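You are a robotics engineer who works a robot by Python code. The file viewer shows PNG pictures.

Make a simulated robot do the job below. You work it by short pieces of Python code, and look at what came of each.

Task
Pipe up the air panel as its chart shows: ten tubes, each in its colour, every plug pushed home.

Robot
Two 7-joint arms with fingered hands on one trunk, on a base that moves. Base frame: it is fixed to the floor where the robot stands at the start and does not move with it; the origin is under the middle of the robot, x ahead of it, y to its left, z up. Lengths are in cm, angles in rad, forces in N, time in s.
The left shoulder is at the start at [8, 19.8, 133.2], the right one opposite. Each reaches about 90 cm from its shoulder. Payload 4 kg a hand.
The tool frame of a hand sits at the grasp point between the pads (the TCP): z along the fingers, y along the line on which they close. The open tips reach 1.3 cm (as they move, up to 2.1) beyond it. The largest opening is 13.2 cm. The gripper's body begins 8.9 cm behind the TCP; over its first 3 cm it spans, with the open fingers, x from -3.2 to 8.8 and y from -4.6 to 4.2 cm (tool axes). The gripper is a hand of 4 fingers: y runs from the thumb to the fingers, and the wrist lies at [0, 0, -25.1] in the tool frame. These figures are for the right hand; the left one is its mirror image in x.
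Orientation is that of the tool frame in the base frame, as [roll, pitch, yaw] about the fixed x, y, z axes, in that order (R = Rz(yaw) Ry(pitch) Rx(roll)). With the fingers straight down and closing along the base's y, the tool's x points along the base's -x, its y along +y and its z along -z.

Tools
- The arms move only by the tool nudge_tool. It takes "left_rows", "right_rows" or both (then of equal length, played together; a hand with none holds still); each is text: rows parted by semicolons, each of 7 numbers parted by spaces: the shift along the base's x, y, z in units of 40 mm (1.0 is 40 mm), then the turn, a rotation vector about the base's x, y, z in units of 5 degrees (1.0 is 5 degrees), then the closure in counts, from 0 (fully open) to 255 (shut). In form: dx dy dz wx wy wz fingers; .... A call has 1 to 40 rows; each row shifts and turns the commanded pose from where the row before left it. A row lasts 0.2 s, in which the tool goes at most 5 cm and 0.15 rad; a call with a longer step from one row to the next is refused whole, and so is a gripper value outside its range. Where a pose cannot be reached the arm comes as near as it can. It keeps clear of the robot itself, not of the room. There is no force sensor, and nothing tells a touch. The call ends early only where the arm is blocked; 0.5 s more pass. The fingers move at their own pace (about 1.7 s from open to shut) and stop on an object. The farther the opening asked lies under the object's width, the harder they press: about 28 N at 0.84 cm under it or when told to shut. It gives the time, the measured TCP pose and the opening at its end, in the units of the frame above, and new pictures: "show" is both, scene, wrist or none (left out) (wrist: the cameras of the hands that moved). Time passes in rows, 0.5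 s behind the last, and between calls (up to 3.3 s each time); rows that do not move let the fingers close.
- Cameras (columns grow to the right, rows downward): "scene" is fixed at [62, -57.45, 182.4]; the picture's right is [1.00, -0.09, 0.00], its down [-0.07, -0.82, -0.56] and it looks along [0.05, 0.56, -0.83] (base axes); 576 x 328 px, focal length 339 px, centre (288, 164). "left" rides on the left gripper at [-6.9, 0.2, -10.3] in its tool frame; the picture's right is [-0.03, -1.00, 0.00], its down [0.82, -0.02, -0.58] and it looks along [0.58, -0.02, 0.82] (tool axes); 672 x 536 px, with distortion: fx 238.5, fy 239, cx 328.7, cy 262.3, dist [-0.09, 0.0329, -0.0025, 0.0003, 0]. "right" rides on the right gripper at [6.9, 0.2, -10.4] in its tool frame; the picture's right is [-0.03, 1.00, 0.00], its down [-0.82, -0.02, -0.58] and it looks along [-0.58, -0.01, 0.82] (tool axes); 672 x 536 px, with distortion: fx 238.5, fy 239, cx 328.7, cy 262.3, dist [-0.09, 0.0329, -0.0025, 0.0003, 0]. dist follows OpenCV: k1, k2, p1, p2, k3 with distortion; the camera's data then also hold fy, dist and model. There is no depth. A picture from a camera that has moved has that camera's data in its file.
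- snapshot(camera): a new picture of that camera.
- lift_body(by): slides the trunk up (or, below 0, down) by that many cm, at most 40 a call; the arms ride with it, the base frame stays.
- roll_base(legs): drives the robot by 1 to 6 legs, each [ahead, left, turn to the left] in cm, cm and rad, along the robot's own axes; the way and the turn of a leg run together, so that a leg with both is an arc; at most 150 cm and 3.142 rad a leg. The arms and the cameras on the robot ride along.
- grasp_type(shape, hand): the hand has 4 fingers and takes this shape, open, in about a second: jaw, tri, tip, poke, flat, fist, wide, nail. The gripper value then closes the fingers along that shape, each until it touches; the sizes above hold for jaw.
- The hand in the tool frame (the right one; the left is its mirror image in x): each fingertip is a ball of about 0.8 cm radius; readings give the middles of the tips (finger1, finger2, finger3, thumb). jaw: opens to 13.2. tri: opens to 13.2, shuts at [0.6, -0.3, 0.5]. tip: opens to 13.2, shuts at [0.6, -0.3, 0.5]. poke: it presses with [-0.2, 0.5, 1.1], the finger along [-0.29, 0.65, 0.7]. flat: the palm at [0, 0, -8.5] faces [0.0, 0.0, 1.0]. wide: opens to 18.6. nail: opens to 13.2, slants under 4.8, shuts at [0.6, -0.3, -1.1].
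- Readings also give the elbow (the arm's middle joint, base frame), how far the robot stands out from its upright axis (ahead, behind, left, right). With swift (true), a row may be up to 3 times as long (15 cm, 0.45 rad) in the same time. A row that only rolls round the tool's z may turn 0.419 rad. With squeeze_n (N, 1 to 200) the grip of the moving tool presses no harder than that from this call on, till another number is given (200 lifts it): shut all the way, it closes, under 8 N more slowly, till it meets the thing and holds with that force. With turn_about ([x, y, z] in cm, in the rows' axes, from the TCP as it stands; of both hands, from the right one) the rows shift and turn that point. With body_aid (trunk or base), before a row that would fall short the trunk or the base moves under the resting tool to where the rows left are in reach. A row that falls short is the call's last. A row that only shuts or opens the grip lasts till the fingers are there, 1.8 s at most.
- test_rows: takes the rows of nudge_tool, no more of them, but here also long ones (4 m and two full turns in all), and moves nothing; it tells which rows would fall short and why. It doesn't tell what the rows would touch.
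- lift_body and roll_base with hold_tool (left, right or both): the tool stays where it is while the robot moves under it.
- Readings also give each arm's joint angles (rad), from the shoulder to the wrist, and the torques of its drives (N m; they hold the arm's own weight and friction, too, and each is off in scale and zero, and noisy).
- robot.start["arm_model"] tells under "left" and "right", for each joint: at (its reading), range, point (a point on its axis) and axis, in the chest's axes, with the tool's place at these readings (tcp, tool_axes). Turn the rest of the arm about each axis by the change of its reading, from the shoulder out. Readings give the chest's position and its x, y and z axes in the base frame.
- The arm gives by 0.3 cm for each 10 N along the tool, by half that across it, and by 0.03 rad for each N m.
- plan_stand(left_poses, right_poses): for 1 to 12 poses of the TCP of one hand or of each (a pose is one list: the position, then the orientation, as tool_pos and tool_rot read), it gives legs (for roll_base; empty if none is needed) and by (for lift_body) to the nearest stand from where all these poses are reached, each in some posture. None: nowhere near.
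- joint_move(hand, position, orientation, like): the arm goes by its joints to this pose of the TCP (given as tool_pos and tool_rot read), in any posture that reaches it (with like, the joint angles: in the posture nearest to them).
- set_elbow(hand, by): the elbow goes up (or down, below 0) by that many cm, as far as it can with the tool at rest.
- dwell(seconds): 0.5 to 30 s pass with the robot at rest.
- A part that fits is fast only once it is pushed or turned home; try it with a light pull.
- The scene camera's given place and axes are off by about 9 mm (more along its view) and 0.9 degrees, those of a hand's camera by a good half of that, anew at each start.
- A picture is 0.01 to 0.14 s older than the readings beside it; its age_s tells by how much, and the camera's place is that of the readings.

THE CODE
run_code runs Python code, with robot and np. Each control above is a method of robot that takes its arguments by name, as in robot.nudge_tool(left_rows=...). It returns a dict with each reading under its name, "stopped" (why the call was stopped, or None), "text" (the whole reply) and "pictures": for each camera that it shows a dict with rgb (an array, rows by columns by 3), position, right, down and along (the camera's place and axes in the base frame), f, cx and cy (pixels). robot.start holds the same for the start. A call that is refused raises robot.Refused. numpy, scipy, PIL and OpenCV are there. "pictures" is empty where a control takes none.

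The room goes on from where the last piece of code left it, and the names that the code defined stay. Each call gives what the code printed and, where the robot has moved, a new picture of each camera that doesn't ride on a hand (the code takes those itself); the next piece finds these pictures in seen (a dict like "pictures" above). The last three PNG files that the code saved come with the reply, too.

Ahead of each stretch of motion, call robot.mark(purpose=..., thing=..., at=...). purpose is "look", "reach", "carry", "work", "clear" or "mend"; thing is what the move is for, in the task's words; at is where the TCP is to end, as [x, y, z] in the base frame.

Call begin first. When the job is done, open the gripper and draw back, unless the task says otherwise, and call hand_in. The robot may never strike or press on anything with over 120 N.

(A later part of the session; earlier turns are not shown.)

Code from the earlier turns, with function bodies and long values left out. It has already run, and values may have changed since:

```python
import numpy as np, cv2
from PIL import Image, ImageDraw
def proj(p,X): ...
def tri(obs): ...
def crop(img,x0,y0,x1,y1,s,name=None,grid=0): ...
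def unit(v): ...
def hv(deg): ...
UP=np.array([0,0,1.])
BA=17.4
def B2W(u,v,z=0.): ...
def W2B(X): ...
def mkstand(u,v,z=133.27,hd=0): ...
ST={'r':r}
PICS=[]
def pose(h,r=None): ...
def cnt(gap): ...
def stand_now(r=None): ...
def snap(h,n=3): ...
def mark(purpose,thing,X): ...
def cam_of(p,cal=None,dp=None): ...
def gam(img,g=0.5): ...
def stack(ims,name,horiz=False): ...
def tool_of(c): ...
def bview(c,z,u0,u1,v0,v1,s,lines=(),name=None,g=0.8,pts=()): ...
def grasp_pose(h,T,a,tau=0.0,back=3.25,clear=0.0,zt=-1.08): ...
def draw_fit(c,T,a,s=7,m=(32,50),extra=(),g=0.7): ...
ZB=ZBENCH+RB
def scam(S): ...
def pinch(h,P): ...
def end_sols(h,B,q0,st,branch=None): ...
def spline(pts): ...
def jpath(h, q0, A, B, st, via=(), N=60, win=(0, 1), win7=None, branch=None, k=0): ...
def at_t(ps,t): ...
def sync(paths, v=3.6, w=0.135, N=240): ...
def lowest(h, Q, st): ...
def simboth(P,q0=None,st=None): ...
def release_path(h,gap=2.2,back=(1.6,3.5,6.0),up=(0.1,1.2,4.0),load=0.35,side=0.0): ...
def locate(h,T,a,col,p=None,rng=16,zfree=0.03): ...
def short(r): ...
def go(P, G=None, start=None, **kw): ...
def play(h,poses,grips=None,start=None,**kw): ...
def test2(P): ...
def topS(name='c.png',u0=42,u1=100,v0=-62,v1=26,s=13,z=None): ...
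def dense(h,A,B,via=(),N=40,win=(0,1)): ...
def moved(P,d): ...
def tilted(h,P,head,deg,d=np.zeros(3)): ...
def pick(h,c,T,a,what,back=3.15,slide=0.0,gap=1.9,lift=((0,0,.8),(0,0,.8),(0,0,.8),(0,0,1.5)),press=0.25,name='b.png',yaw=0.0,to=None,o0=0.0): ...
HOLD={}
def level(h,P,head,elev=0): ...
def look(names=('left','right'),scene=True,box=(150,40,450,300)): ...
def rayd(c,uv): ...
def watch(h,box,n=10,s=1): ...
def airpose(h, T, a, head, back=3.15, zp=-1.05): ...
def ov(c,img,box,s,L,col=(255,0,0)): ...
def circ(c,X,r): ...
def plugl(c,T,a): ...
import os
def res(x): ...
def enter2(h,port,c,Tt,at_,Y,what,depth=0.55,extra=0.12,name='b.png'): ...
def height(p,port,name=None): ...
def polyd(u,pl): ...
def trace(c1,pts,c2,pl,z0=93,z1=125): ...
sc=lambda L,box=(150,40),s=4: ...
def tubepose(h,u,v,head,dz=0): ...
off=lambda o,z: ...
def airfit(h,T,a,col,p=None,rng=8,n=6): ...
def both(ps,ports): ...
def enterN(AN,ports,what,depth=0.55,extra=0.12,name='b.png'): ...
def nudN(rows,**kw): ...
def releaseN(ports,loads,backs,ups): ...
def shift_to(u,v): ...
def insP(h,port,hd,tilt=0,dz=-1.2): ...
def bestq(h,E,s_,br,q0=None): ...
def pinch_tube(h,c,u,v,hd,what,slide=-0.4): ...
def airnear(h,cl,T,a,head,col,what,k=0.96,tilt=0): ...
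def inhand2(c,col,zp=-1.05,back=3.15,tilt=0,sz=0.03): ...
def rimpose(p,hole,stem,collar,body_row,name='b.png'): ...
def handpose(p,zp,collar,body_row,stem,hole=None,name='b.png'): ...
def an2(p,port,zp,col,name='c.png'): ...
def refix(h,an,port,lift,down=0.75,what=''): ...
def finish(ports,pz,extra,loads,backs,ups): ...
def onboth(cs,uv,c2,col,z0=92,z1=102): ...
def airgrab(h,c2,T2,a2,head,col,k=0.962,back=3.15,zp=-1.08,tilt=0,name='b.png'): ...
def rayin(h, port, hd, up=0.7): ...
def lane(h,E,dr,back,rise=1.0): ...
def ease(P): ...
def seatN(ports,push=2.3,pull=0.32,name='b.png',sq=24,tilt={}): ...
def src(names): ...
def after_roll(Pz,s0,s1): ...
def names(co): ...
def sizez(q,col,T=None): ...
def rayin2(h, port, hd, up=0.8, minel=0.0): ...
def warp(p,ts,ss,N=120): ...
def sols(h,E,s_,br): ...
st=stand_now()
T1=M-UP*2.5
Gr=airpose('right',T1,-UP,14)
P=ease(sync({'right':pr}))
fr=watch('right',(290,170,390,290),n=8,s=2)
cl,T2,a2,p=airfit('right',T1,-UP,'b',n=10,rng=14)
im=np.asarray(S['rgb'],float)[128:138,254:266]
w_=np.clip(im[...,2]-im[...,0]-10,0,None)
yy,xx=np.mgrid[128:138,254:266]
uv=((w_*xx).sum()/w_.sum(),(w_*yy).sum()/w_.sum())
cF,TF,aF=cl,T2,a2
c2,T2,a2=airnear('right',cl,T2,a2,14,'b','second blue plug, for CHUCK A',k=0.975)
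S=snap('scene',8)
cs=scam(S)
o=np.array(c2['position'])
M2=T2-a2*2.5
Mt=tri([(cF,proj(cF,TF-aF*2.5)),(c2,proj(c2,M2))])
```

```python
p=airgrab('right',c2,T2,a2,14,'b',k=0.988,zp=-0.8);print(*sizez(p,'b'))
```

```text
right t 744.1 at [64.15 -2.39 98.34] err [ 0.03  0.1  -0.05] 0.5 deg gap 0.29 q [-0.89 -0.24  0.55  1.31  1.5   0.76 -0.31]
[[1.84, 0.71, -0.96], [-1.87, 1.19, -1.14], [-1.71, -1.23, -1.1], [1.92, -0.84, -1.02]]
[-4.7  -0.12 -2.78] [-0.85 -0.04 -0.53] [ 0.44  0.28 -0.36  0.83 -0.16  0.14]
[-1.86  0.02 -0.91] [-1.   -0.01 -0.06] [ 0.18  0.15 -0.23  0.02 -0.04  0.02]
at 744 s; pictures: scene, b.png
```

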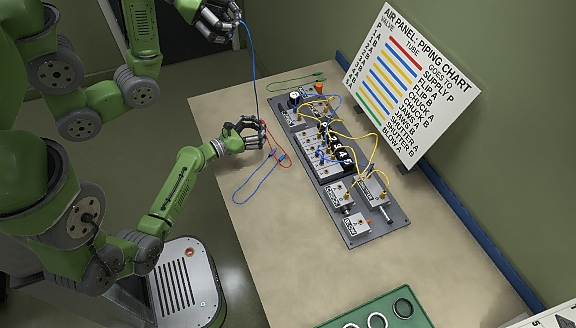

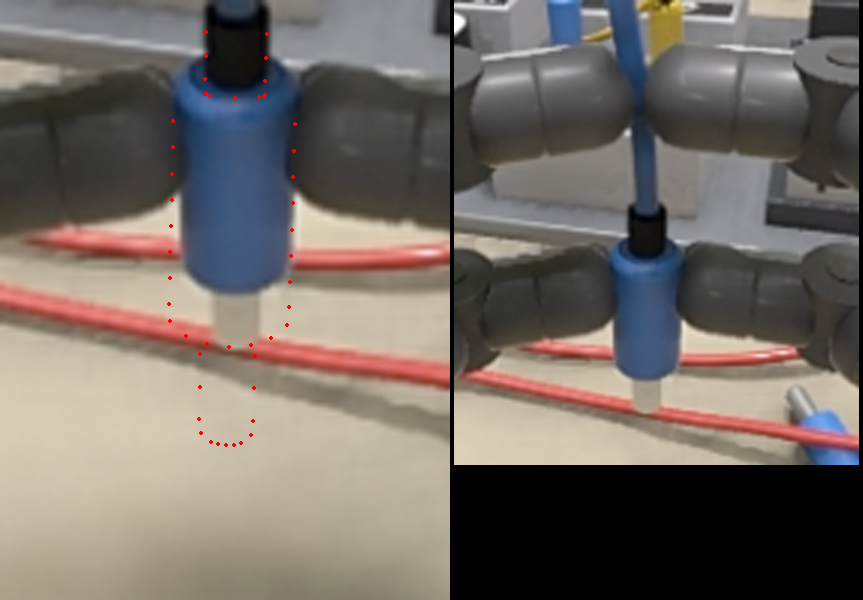

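```python
pR=snap('right',8);cR=cam_of(pR);pL=snap('left',8);cL=cam_of(pL)
M_,a_,rr=sizez(pR,'b');print(M_,a_,rr);HOLD['right']=(M_+a_*3.15,unit(a_))
print(*sizez(pL,'b'));Tt,at_,rr=inhand2(cL,'b',zp=-0.75);HOLD['left']=(Tt,at_);print(Tt,at_,rr)
stack([draw_fit(c_,tool_of(c_)[0]+tool_of(c_)[1]@HOLD[h][0],tool_of(c_)[1]@HOLD[h][1],s=6,m=(40,50)) for h,c_ in (('left',cL),('right',cR))],'b.png',True)
qR=np.array(ST['r']['right_joint angles']);qL=np.array(ST['r']['left_joint angles']);AL,AR=tool_of(cL),tool_of(cR)
EL,drL=rayin2('left','A2',-33,minel=0);ER,drR=rayin2('right','CA',-20,minel=0)
NL,vL=lane('left',EL,drL,8,rise=1.6);NR,vR=lane('right',ER,drR,9,rise=1.3)
pr=jpath('right',qR,AR,ER,st,via=[B2W(63.5,-12,97.5),B2W(66,-22.5,98),pinch('right',NR)]+vR[1:],win=(0,.6),N=240)
pl=jpath('left',qL,AL,EL,st,via=[B2W(61,-1,120),B2W(66,-3,106),pinch('left',NL)+UP*.7]+vL[1:],win=(0,.75),N=240)
P=ease(sync({'left':pl,'right':warp(pr,[0,.5,.75,1],[0,.66,.78,1],240)},v=3.2,w=0.125));qe=simboth(P)
for a_,b_ in zip(P['left'],P['right']): print(W2B(pinch('left',a_)),W2B(pinch('right',b_)),'%.0f'%np.linalg.norm(pinch('left',a_)-pinch('right',b_)))
ok=test2(P)
```

```text
[-1.86  0.02 -0.91] [-1.   -0.01 -0.07] [ 0.18  0.15 -0.23  0.02 -0.04  0.01]
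[ 1.74 -0.01 -0.82] [1.   0.01 0.03] [ 0.06  0.29 -0.1   0.11 -0.04  0.06]
[ 4.95  0.01 -0.68] [1.   0.   0.02] [ 0.06  0.24 -0.11  0.12 -0.07  0.06]
 left 17 err 0.01 end [-0.1   0.03  0.25  1.34  1.56 -0.55  0.31] margin [1.45 0.78 0.19 0.74 1.03 0.38 0.64] minJ6 0.55 step 0.22
    over bench, panel [5.6 1. ]
 right 17 err 0.02 end [-0.34 -0.01  0.45  1.12  1.36  0.79 -0.2 ] margin [1.01 0.71 0.9  1.05 1.39 2.07 2.72] minJ6 0.76 step 0.08
    over bench, panel [5.4 0.8]
  arms gap min 5.2 at 16, end 5.2; plugs apart max 34.3
[ 58.48  -0.48 130.59] [62.98 -5.32 96.89] 34
[ 59.02  -0.53 127.96] [63.11 -8.09 97.18] 32
[ 59.65  -0.65 125.22] [ 63.36 -10.82  97.42] 30
[ 60.31  -0.8  122.58] [ 63.7  -13.59  97.59] 28
[ 61.01  -1.   119.95] [ 64.1  -16.43  97.72] 27
[ 61.74  -1.25 117.36] [ 64.67 -19.21  97.84] 27
[ 62.56  -1.55 114.65] [ 65.56 -21.7   97.95] 26
[ 63.45  -1.9  111.99] [ 66.99 -23.93  98.1 ] 26
[ 64.5   -2.34 109.23] [ 68.43 -25.51  98.23] 26
[ 65.82  -2.92 106.35] [ 69.4  -26.25  98.27] 25
[ 67.09  -4.01 103.69] [ 70.44 -26.76  98.29] 24
[ 68.25  -5.71 101.37] [ 71.37 -27.1   98.29] 22
[69.78 -7.68 99.54] [ 73.11 -27.69  98.27] 20
[72.23 -9.45 98.83] [ 75.28 -28.42  98.24] 19
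[ 74.89 -11.04  98.32] [ 77.23 -29.09  98.01] 18
[ 76.34 -11.95  97.42] [ 78.23 -29.44  97.35] 18
[ 77.15 -12.45  96.92] [ 78.79 -29.63  96.99] 17
['every row is in reach']
at 744 s; pictures: scene, b.png
```

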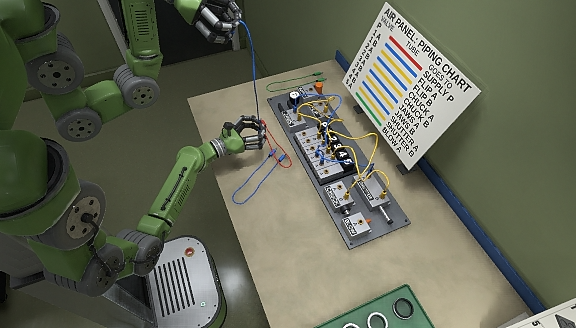

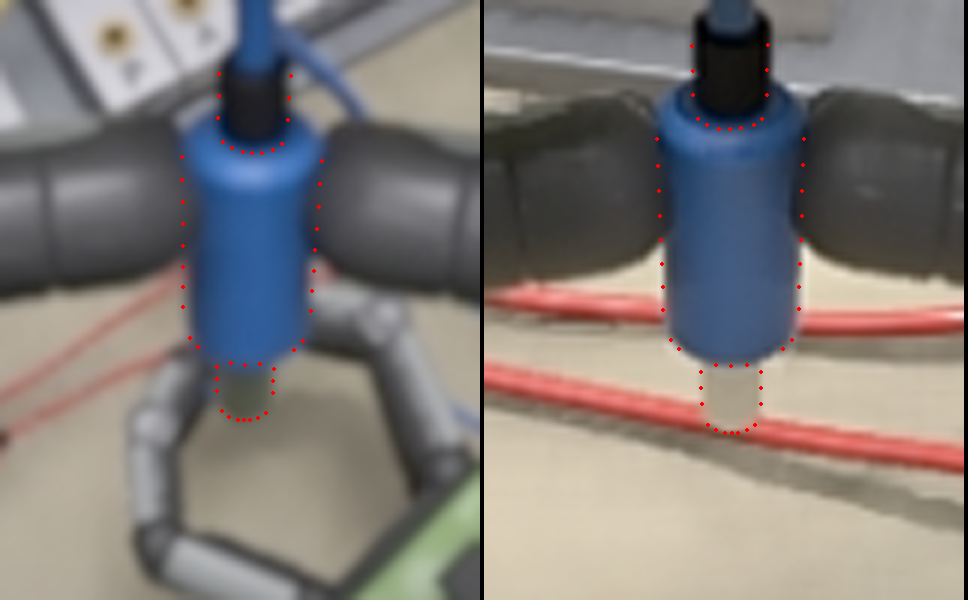

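```python
mark('carry','blue tube for 2A to CHUCK A',ER[0]);go(P,start={'left':AL,'right':AR})
PORT={'left':'A2','right':'CA'}
def near2(PORT,zps,col):
    ps={h:snap(h,6) for h in PORT};AN={};ims=[]
    for h in PORT:
        AN[h]=an2(ps[h],PORT[h],zps[h],col,name='_t.png');ims.append(Image.open('_t.png').copy());os.remove('_t.png')
    stack(ims,'c.png',True);look(list(PORT));return ps,AN
ps,AN=near2(PORT,{'left':-0.7,'right':-0.95},'b')
```

```text
left t 748.6 at [ 78.06 -13.03  98.61] err [ 0.02 -0.03 -0.09] 0.3 deg gap 0.32 q [-0.09  0.01  0.3   1.32  1.57 -0.55  0.3 ]
right t 748.6 at [ 79.68 -29.8   98.75] err [-0.06  0.13 -0.04] 0.5 deg gap 0.31 q [-0.35 -0.03  0.5   1.1   1.36  0.79 -0.2 ]
tip in tool [ 4.85  0.07 -0.63] axis [1.   0.03 0.02] res None
 port seen [ 0.04 -0.04] 0.97 others [array([ 0.05, -0.06])] | tip-port fwd -0.67 left 0.18 up 0.81 | lean fwd 0.2 left 1.3
tip in tool [-4.94 -0.01 -1.15] axis [-1.   -0.02 -0.06] res None
 port seen [-0.04 -0.08] 0.98 others [] | tip-port fwd -0.79 left 0.16 up 0.82 | lean fwd -3.7 left 0.7
at 749 s; pictures: scene, c.png, b.png, a.png
```

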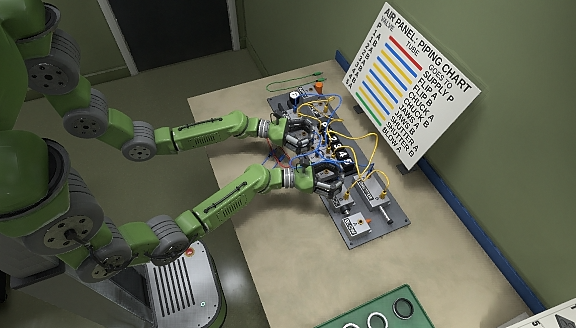

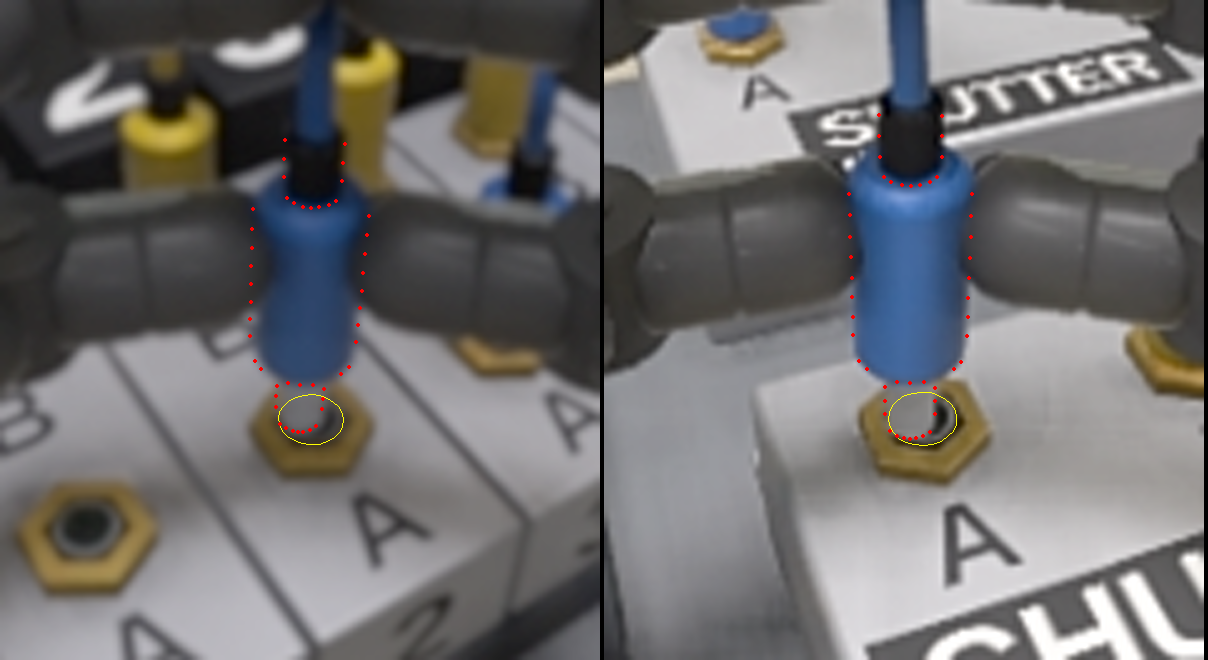

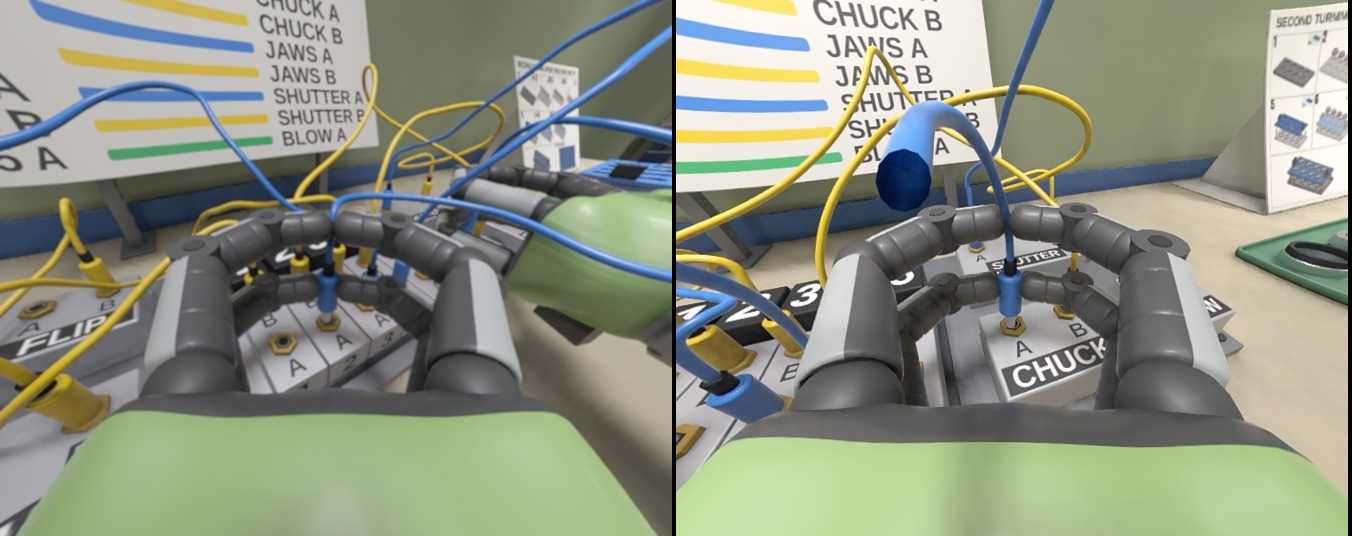

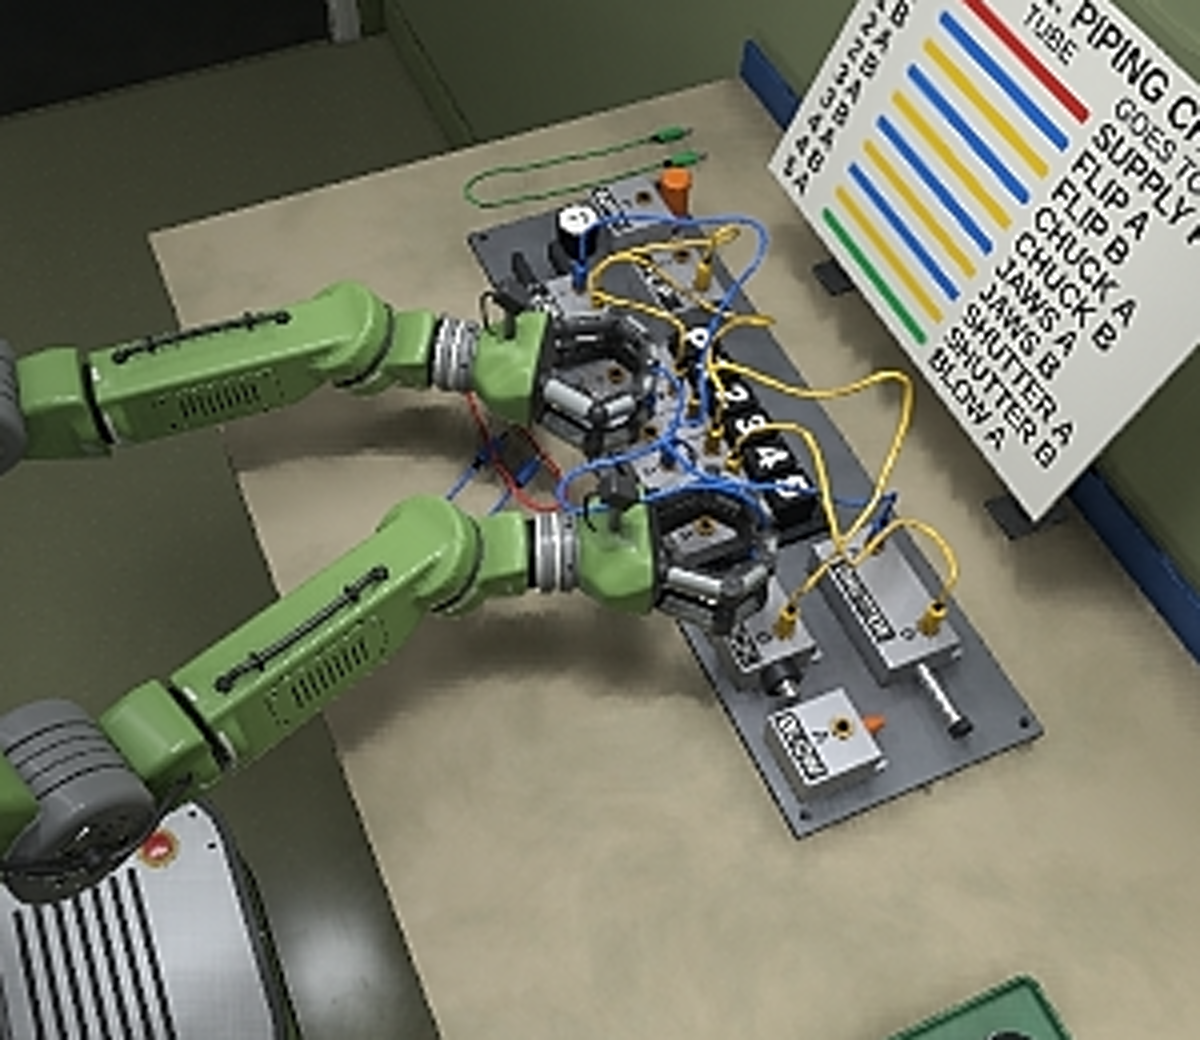

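```python
AN['left']=an2(ps['left'],'A2',-0.6,'b',name=None);AN['right']=an2(ps['right'],'CA',-0.9,'b',name=None)
pe=enterN(AN,PORT,'blue plugs into 2A and CHUCK A',extra=0.1,depth=0.6)
pp={h:snap(h,10) for h in PORT}
stack([crop(gam(pp['left']['rgb'],.5),305,295,350,340,13,grid=5),crop(gam(pp['right']['rgb'],.8),313,298,358,343,13,grid=5)],'c.png',True)
```

```text
tip in tool [ 4.94  0.07 -0.55] axis [1.   0.03 0.01] res None
 port seen [ 0.04 -0.04] 0.97 others [array([ 0.05, -0.06])] | tip-port fwd -0.60 left 0.18 up 0.72 | lean fwd -0.3 left 1.3
tip in tool [-4.99 -0.02 -1.11] axis [-1.   -0.02 -0.07] res None
 port seen [-0.04 -0.08] 0.98 others [] | tip-port fwd -0.76 left 0.16 up 0.78 | lean fwd -4.0 left 0.7
left t 750.1 at [ 78.42 -13.63  97.55] err [ 0.06 -0.19  0.26] 0.1 deg gap 0.32 q [-0.11  0.06  0.24  1.28  1.64 -0.52  0.2 ]
right t 750.1 at [ 80.39 -30.19  97.42] err [-0.02  0.16  0.05] 0.1 deg gap 0.31 q [-0.33  0.01  0.45  1.06  1.31  0.77 -0.12]
left force [ 3.46 -1.7  -5.46]  tip-port [ 0.1  -0.14 -0.29]
right force [ 1.04 -0.15 -3.78]  tip-port [-0.04  0.12 -0.49]
at 750 s; pictures: scene, b.png, c.png
```

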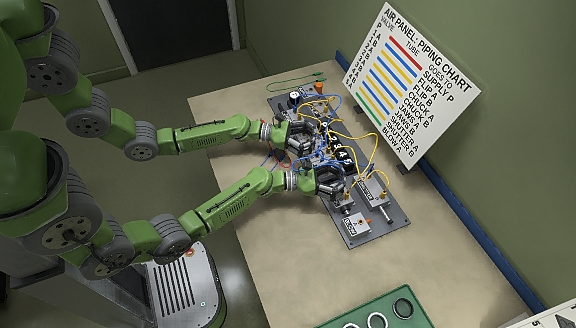

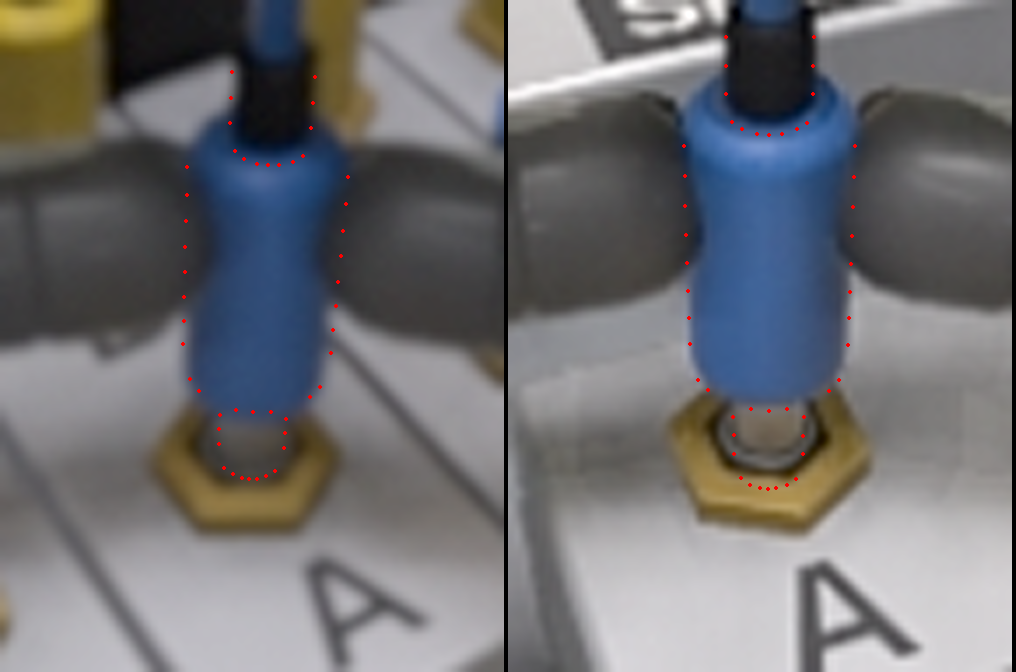

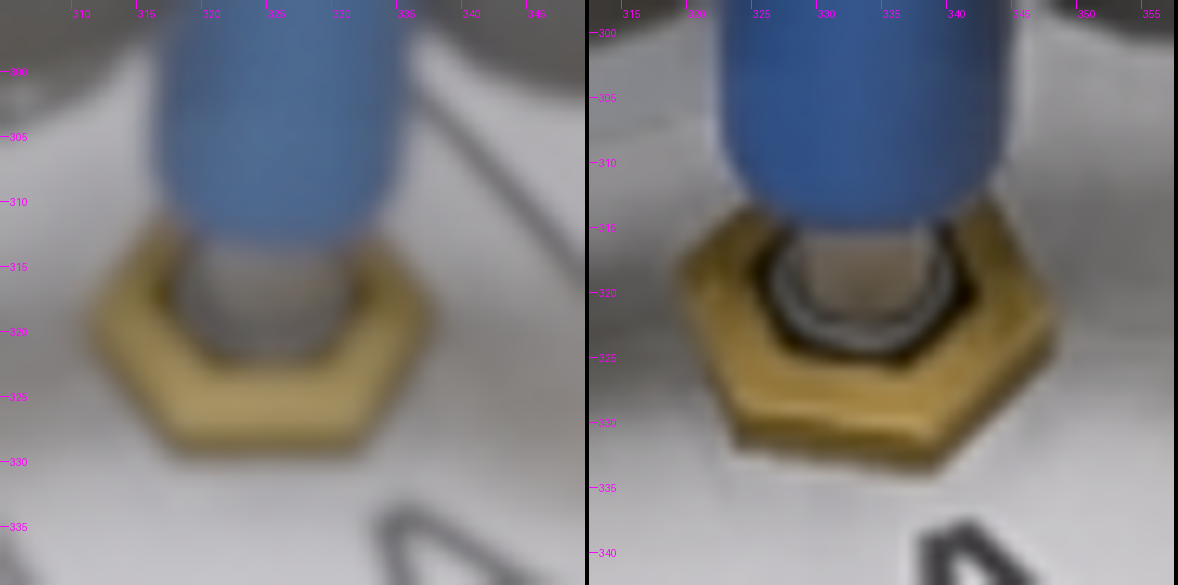

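```python
pz=seatN(PORT,push=2.25,pull=0.3)
```

```text
left push force [  3.88  -2.2  -22.94] went 0.70 give 1.55
right push force [  1.28  -0.94 -17.25] went 0.83 give 1.42
left pull force [ 2.42 -1.08  1.35] rose 0.04
right pull force [-0.13 -1.36  4.06] rose -0.06
at 753 s; pictures: scene, b.png
```

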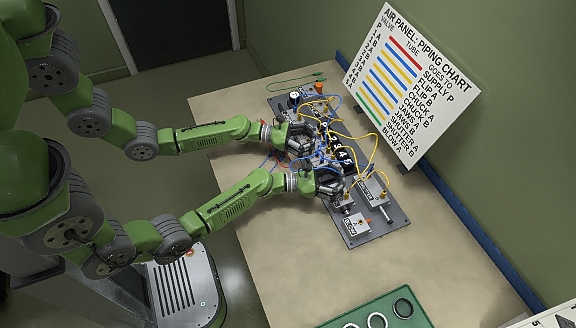

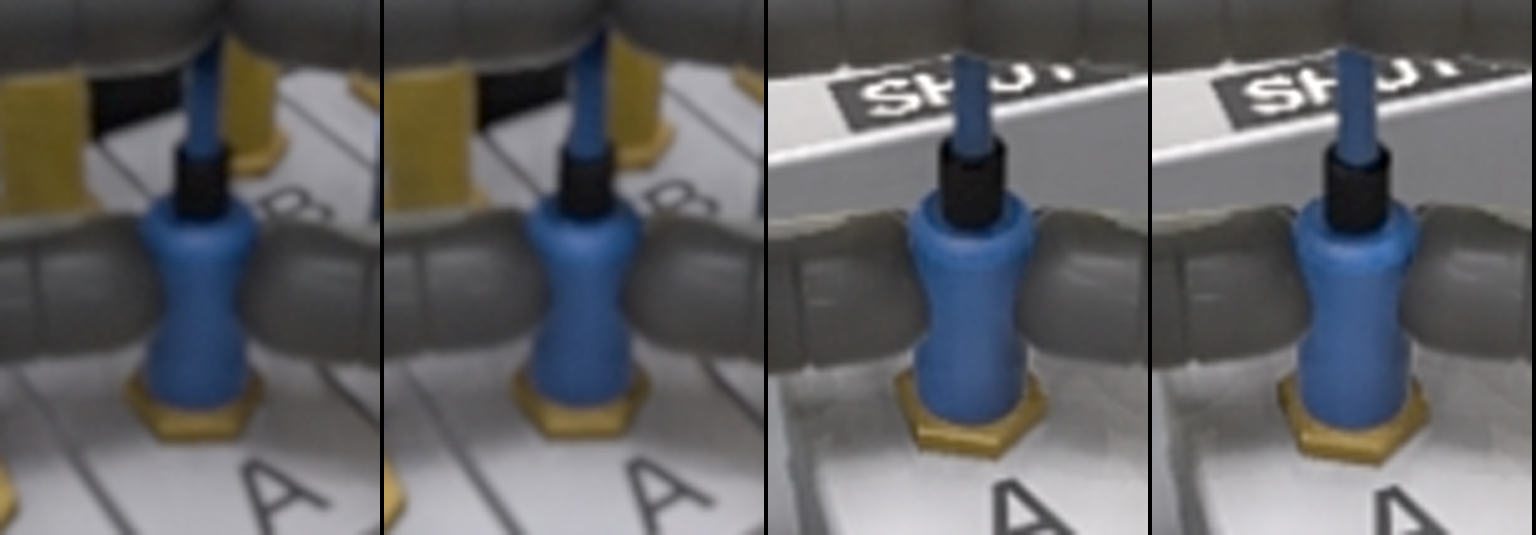

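```python
S=snap('scene',8);cs=scam(S);crop(gam(S['rgb'],.8),275,135,350,200,14,grid=5).save('a.png')
pL=snap('left',4);cL=cam_of(pL);crop(gam(pL['rgb'],.7),320,60,672,360,3,grid=20).save('b.png')
X,R=pose('right');cam=X+R@np.array([6.9,.2,-10.4]);print(W2B(cam),proj(cs,cam),proj(cL,cam))
```

```text
[ 70.67 -26.94 103.38] [312.69 168.74] [718.27 111.47]
at 753 s; pictures: a.png, b.png
```

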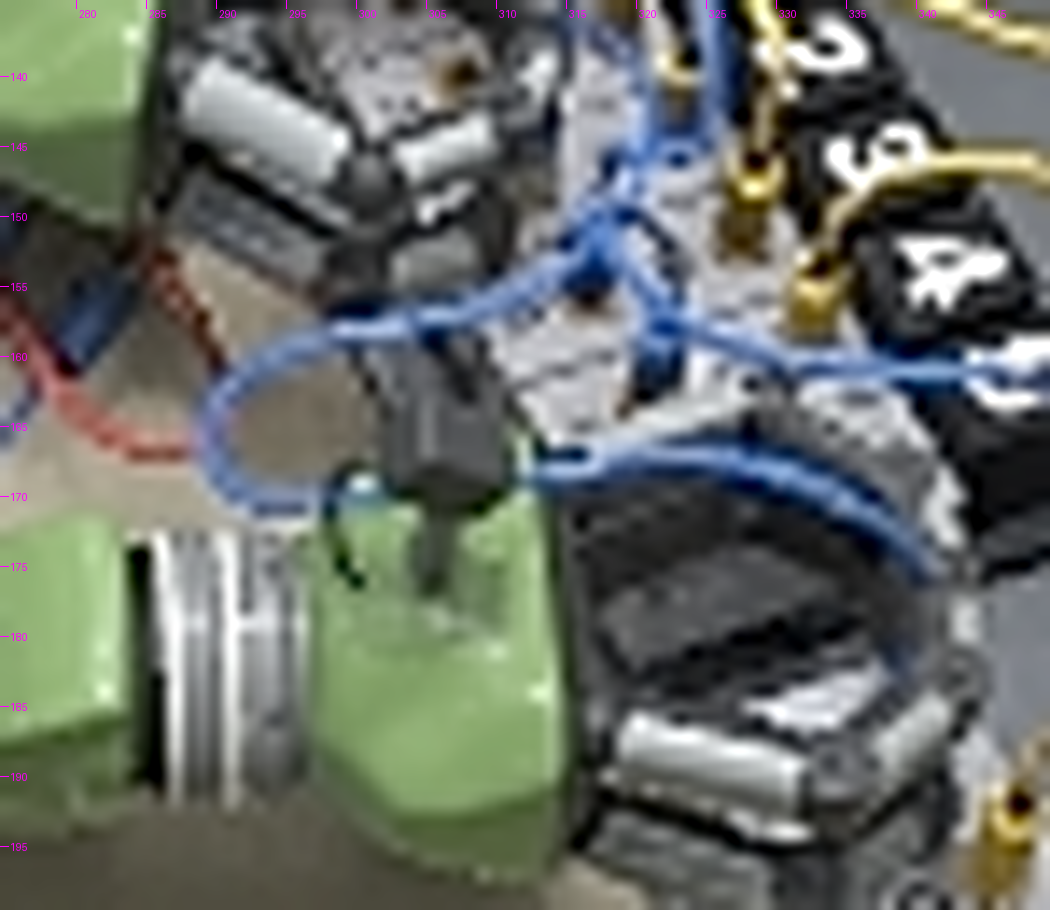

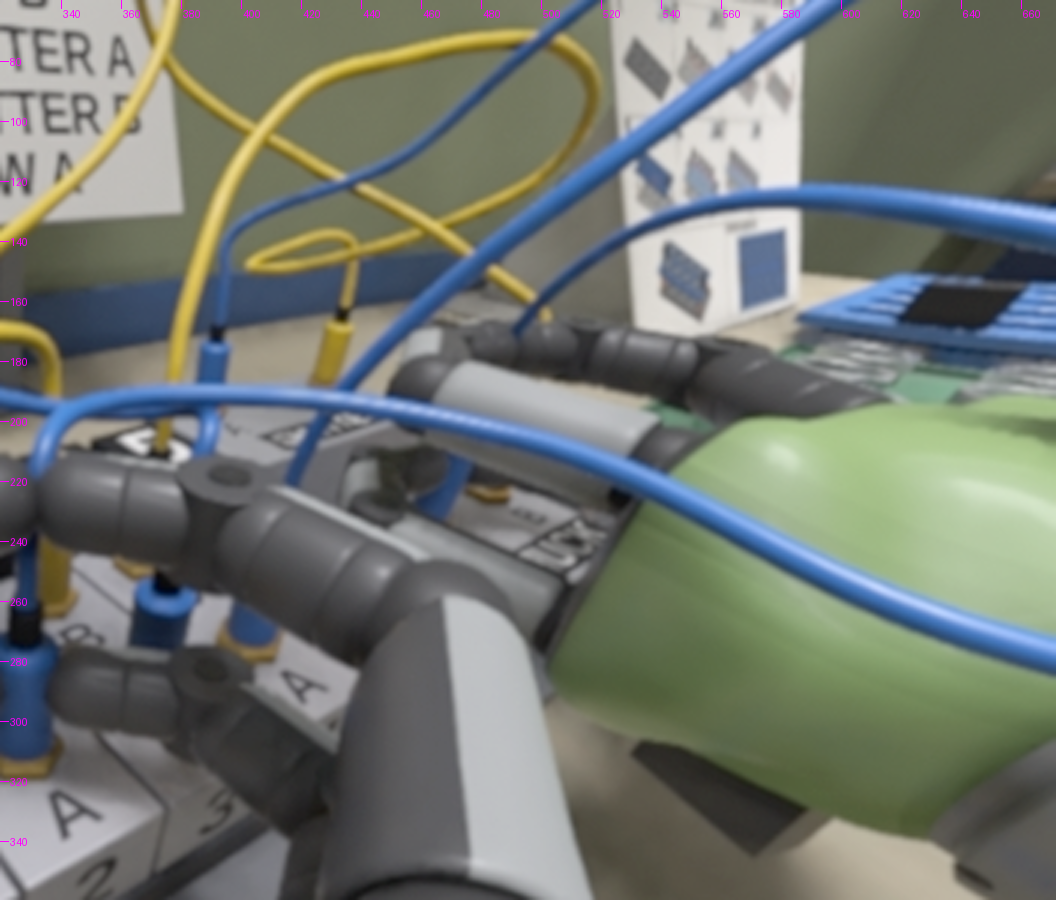

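```python
ps=finish(PORT,pz,{'left':0.22,'right':0.0},{'left':0.25,'right':0.25},{'left':(1.6,4,7.5),'right':(1.6,4,7,10)[:3]},{'left':(0.1,1.0,2.6),'right':(0.1,0.7,1.5)})
```

```text
left pull [ 0.46 -1.22  6.73] rose 0.11
right pull [ 1.25 -1.13  5.3 ] rose 0.08
left t 757.2 at [72.21 -9.44 99.7 ] err [-0.01  0.1   0.41] 0.2 deg gap 2.31 q [-0.   -0.21  0.37  1.52  1.53 -0.66  0.41]
right t 757.2 at [ 73.55 -28.18  98.23] err [-0.38 -0.23  0.29] 0.0 deg gap 2.26 q [-0.45 -0.22  0.56  1.25  1.34  0.91 -0.26]
at 757 s; pictures: scene, b.png, a.png, c.png
```

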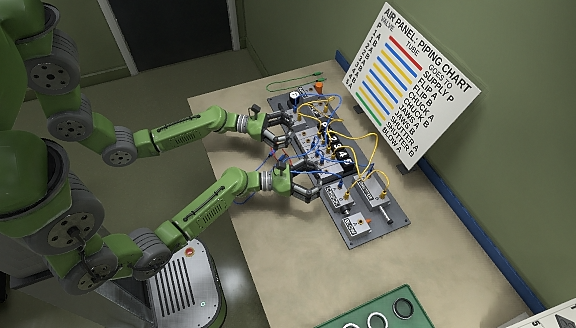

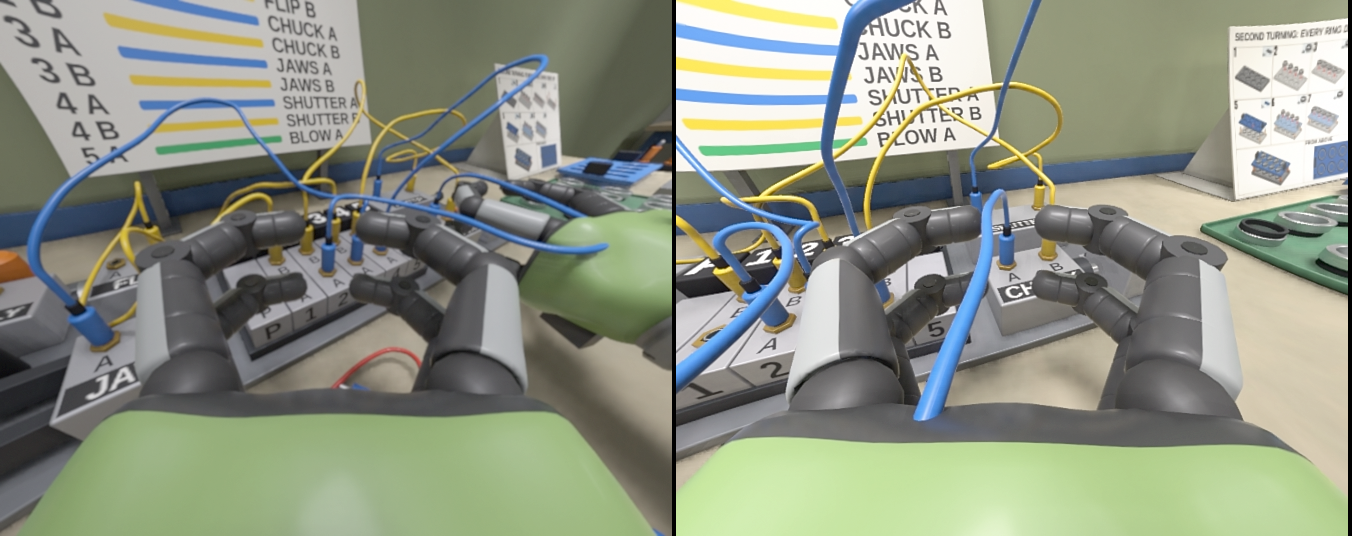

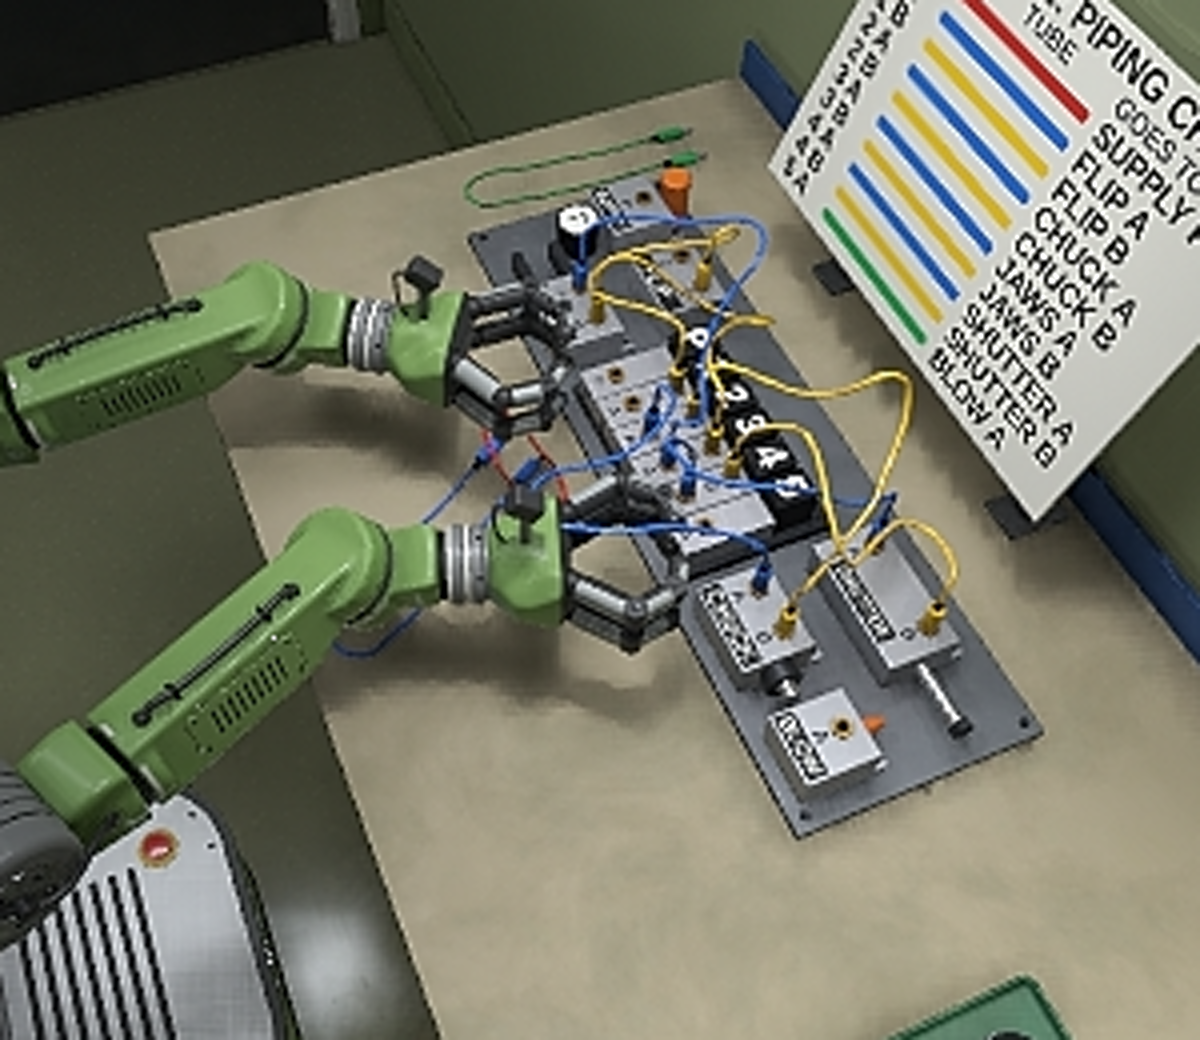

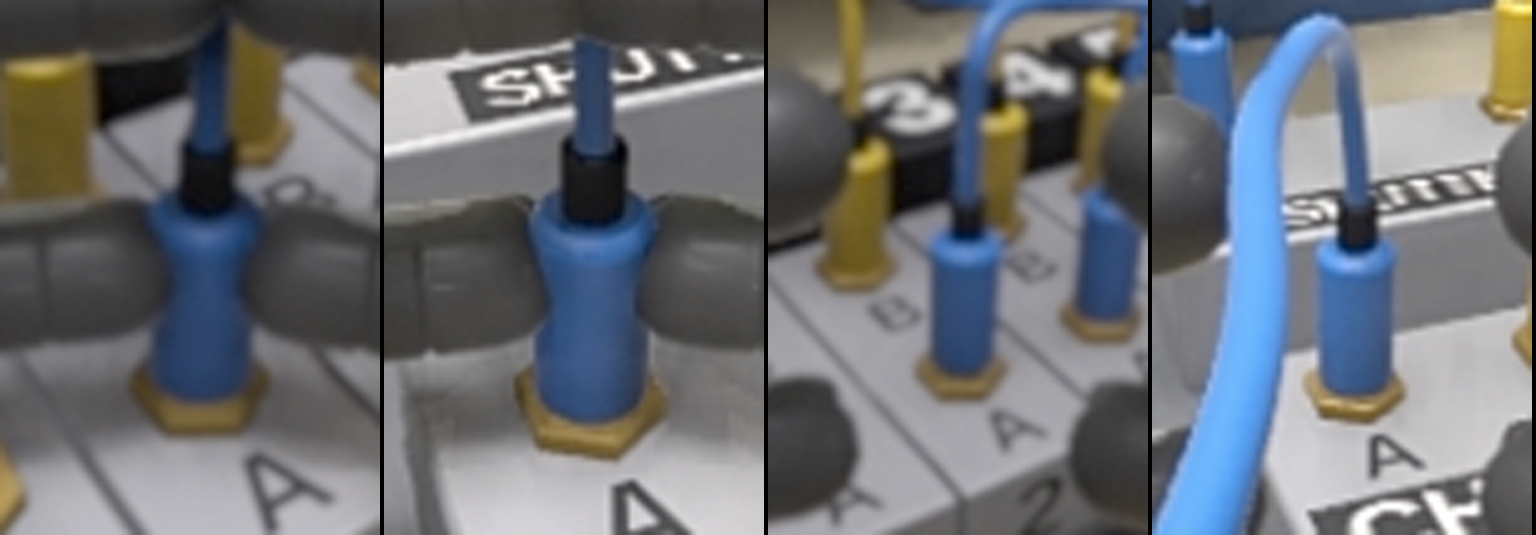

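```python
qR=np.array(ST['r']['right_joint angles']);qL=np.array(ST['r']['left_joint angles']);AL,AR=pose('left'),pose('right')
R1=level('right',B2W(59.5,-31,97),-24,6);L1=level('left',B2W(59.5,7.5,99.5),-34,0)
pr=jpath('right',qR,AR,R1,st,via=[B2W(66,-27.6,96.3)],N=120);pl=jpath('left',qL,AL,L1,st,via=[B2W(65,-2,99)],N=120)
P=ease(sync({'left':pl,'right':pr},v=2.6));qe=simboth(P);print(W2B(R1[0]-R1[1][:,2]*25.1),W2B(L1[0]-L1[1][:,2]*25.1))
if test2(P):
    mark('clear','blue tube in 2A and CHUCK A',R1[0]);n=len(P['left']);go(P,{'right':cnt(4.6)});ps=look()
```

```text
left 9 err 0.02 end [ 0.66 -0.39  0.4   1.71  1.96 -1.5   0.58] margin [1.21 0.75 0.83 0.85 0.9  1.36 2.42] minJ6 0.77 step 0.11
    over bench, panel [ 7. 99.]
 right 9 err 0.01 end [-0.62 -0.65  0.69  1.6   1.39  1.24 -0.48] margin [1.25 0.5  0.97 0.97 1.47 1.62 2.52] minJ6 0.95 step 0.06
    over bench, panel [ 4.9 99. ]
  arms gap min 8.4 at 0, end 20.9; plugs apart max 38.6
[ 37.78 -21.33 101.31] [ 39.52  20.98 101.3 ]
['every row is in reach']
left t 760.2 at [ 60.32   6.76 100.99] err [-0.01 -0.18 -0.31] 0.2 deg gap 2.31 q [ 0.65 -0.4   0.4   1.7   1.96 -1.49  0.57]
right t 760.2 at [ 60.81 -31.34  98.57] err [ 0.23  0.14 -0.12] 0.3 deg gap 4.4 q [-0.61 -0.64  0.69  1.59  1.39  1.23 -0.48]
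at 760 s; pictures: scene, b.png, a.png
```

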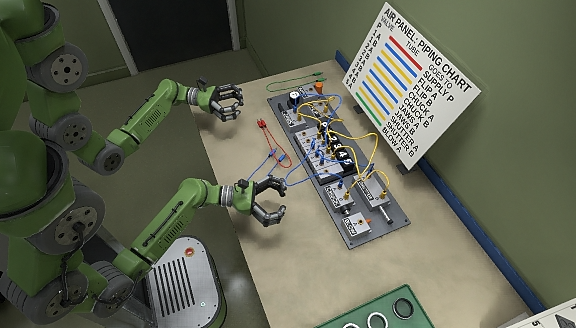

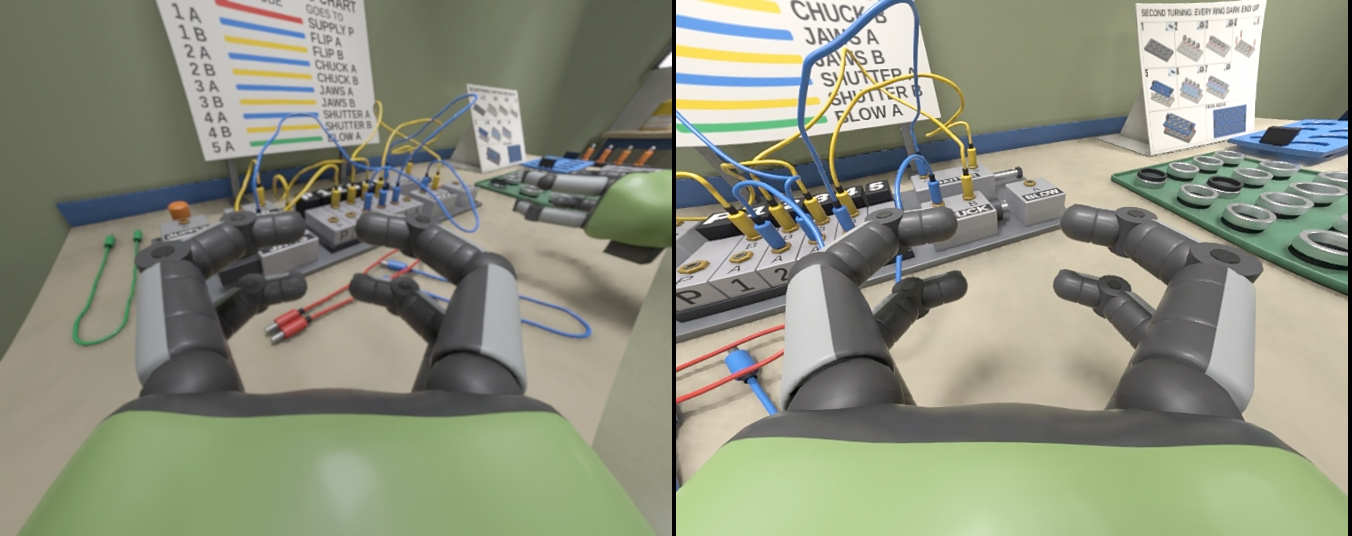

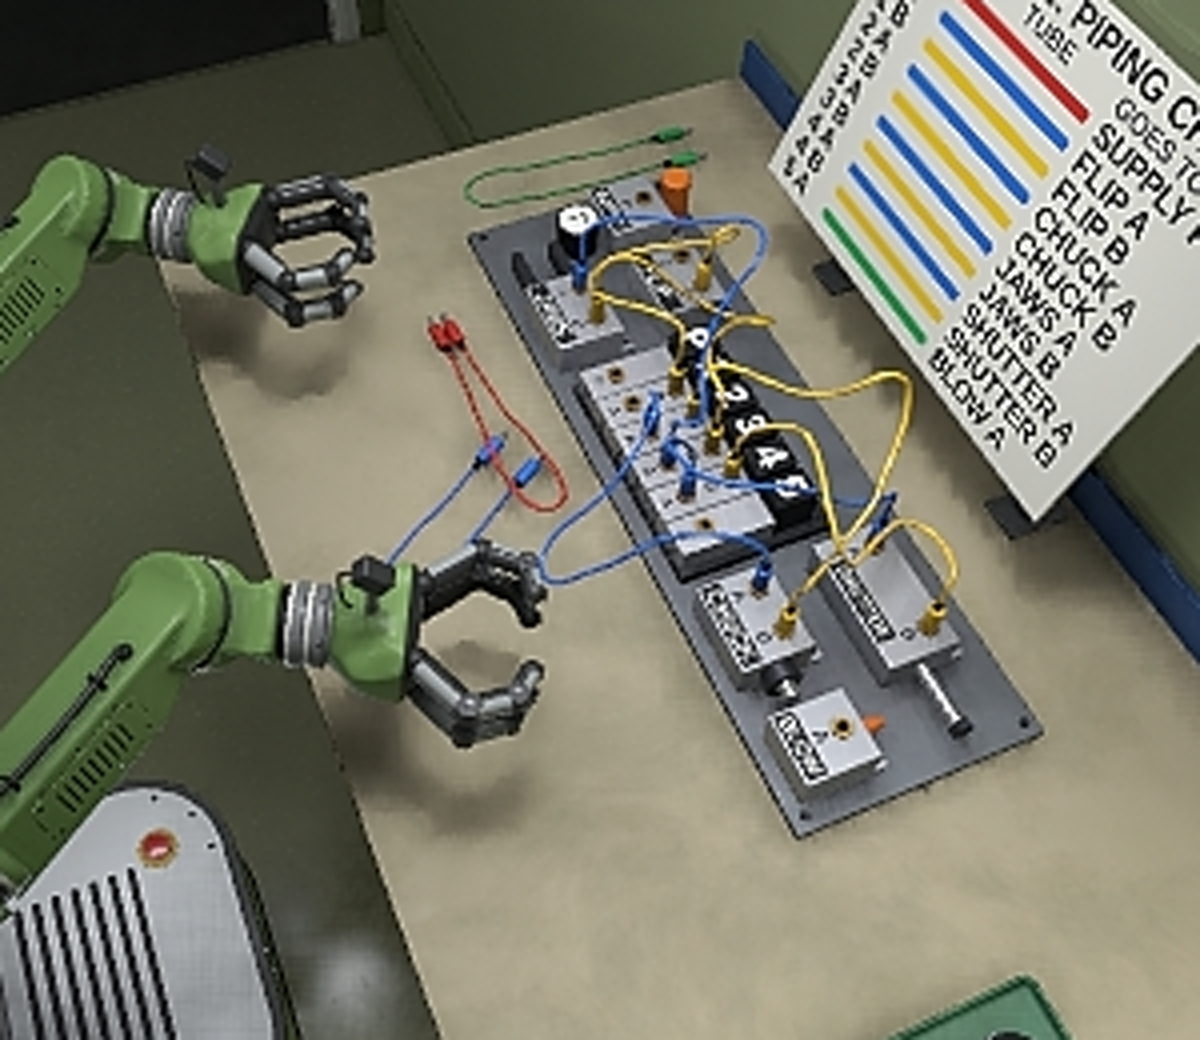

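```python
cs=scam(snap('scene',6));cl=cam_of(ps['left'])
stack([bview(cs,ZB-.3,56,76,-22,12,24,g=.9),bview(cl,ZB-.3,56,76,-22,12,24,g=.7)],'b.png',True)
st0=stand_now();s1=mkstand(16,3);qR=np.array(ST['r']['right_joint angles']);qL=np.array(ST['r']['left_joint angles'])
Hr=tubepose('right',66.0,-1.5,90,4.5)
for E,nm in [(Hr,'hover'),(tubepose('right',66,-1.5,90),'pinch'),(tubepose('right',54,14,70,1),'end'),(tubepose('right',56,15,60,1),'end2'),(grasp_pose('right',B2W(70,-9.3,ZB),hv(BA+35)),'Ba')]: print(nm,sols('right',E,s1,1))
print('A1',[bestq('right',insP('right','A1',hd),s1,1) for hd in (-28,-35)],'FA',[bestq('left',insP('left','FA',hd,5),s1,-1) for hd in (-42,-55)])
print('P',[bestq('right',insP('right','P',hd),s1,1) for hd in (-22,-30)],'SU',[bestq('left',insP('left','SU',hd,5),s1,-1) for hd in (-20,-30)])
```

```text
hover [[-0.35, -0.18, 1.49, 0.43, 2.39, 2.16, -0.4]]
pinch [[-0.35, -0.18, 1.44, 0.35, 2.5, 1.97, -0.3]]
end [[-0.8, 0.07, 0.54, 1.38, 2.05, 2.63, 0.06]]
end2 [[-0.78, -0.06, 1.01, 0.87, 2.3, 2.3, 0.46]]
Ba [[-0.11, -0.31, 1.39, 0.6, 2.43, 2.09, 0.36]]
A1 [[-0.51, -0.14, 0.49, 1.16, 1.22, 1.15, -0.24], [-0.55, -0.02, 0.41, 1.11, 1.16, 1.35, -0.31]] FA [[-0.05, 0.29, 0.3, 0.88, 1.75, -0.77, 0.16], [0.03, 0.48, 0.59, 0.11, 2.04, -1.15, -0.09]]
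P [[-0.55, -0.17, 0.53, 1.15, 1.23, 1.08, -0.21], [-0.6, -0.03, 0.43, 1.1, 1.17, 1.3, -0.29]] SU [[-0.04, 0.32, -0.14, 1.41, 1.27, -0.36, 0.47], [0.04, 0.08, 0.56, 0.85, 1.71, -0.63, 0.13]]
at 760 s; pictures: b.png
```

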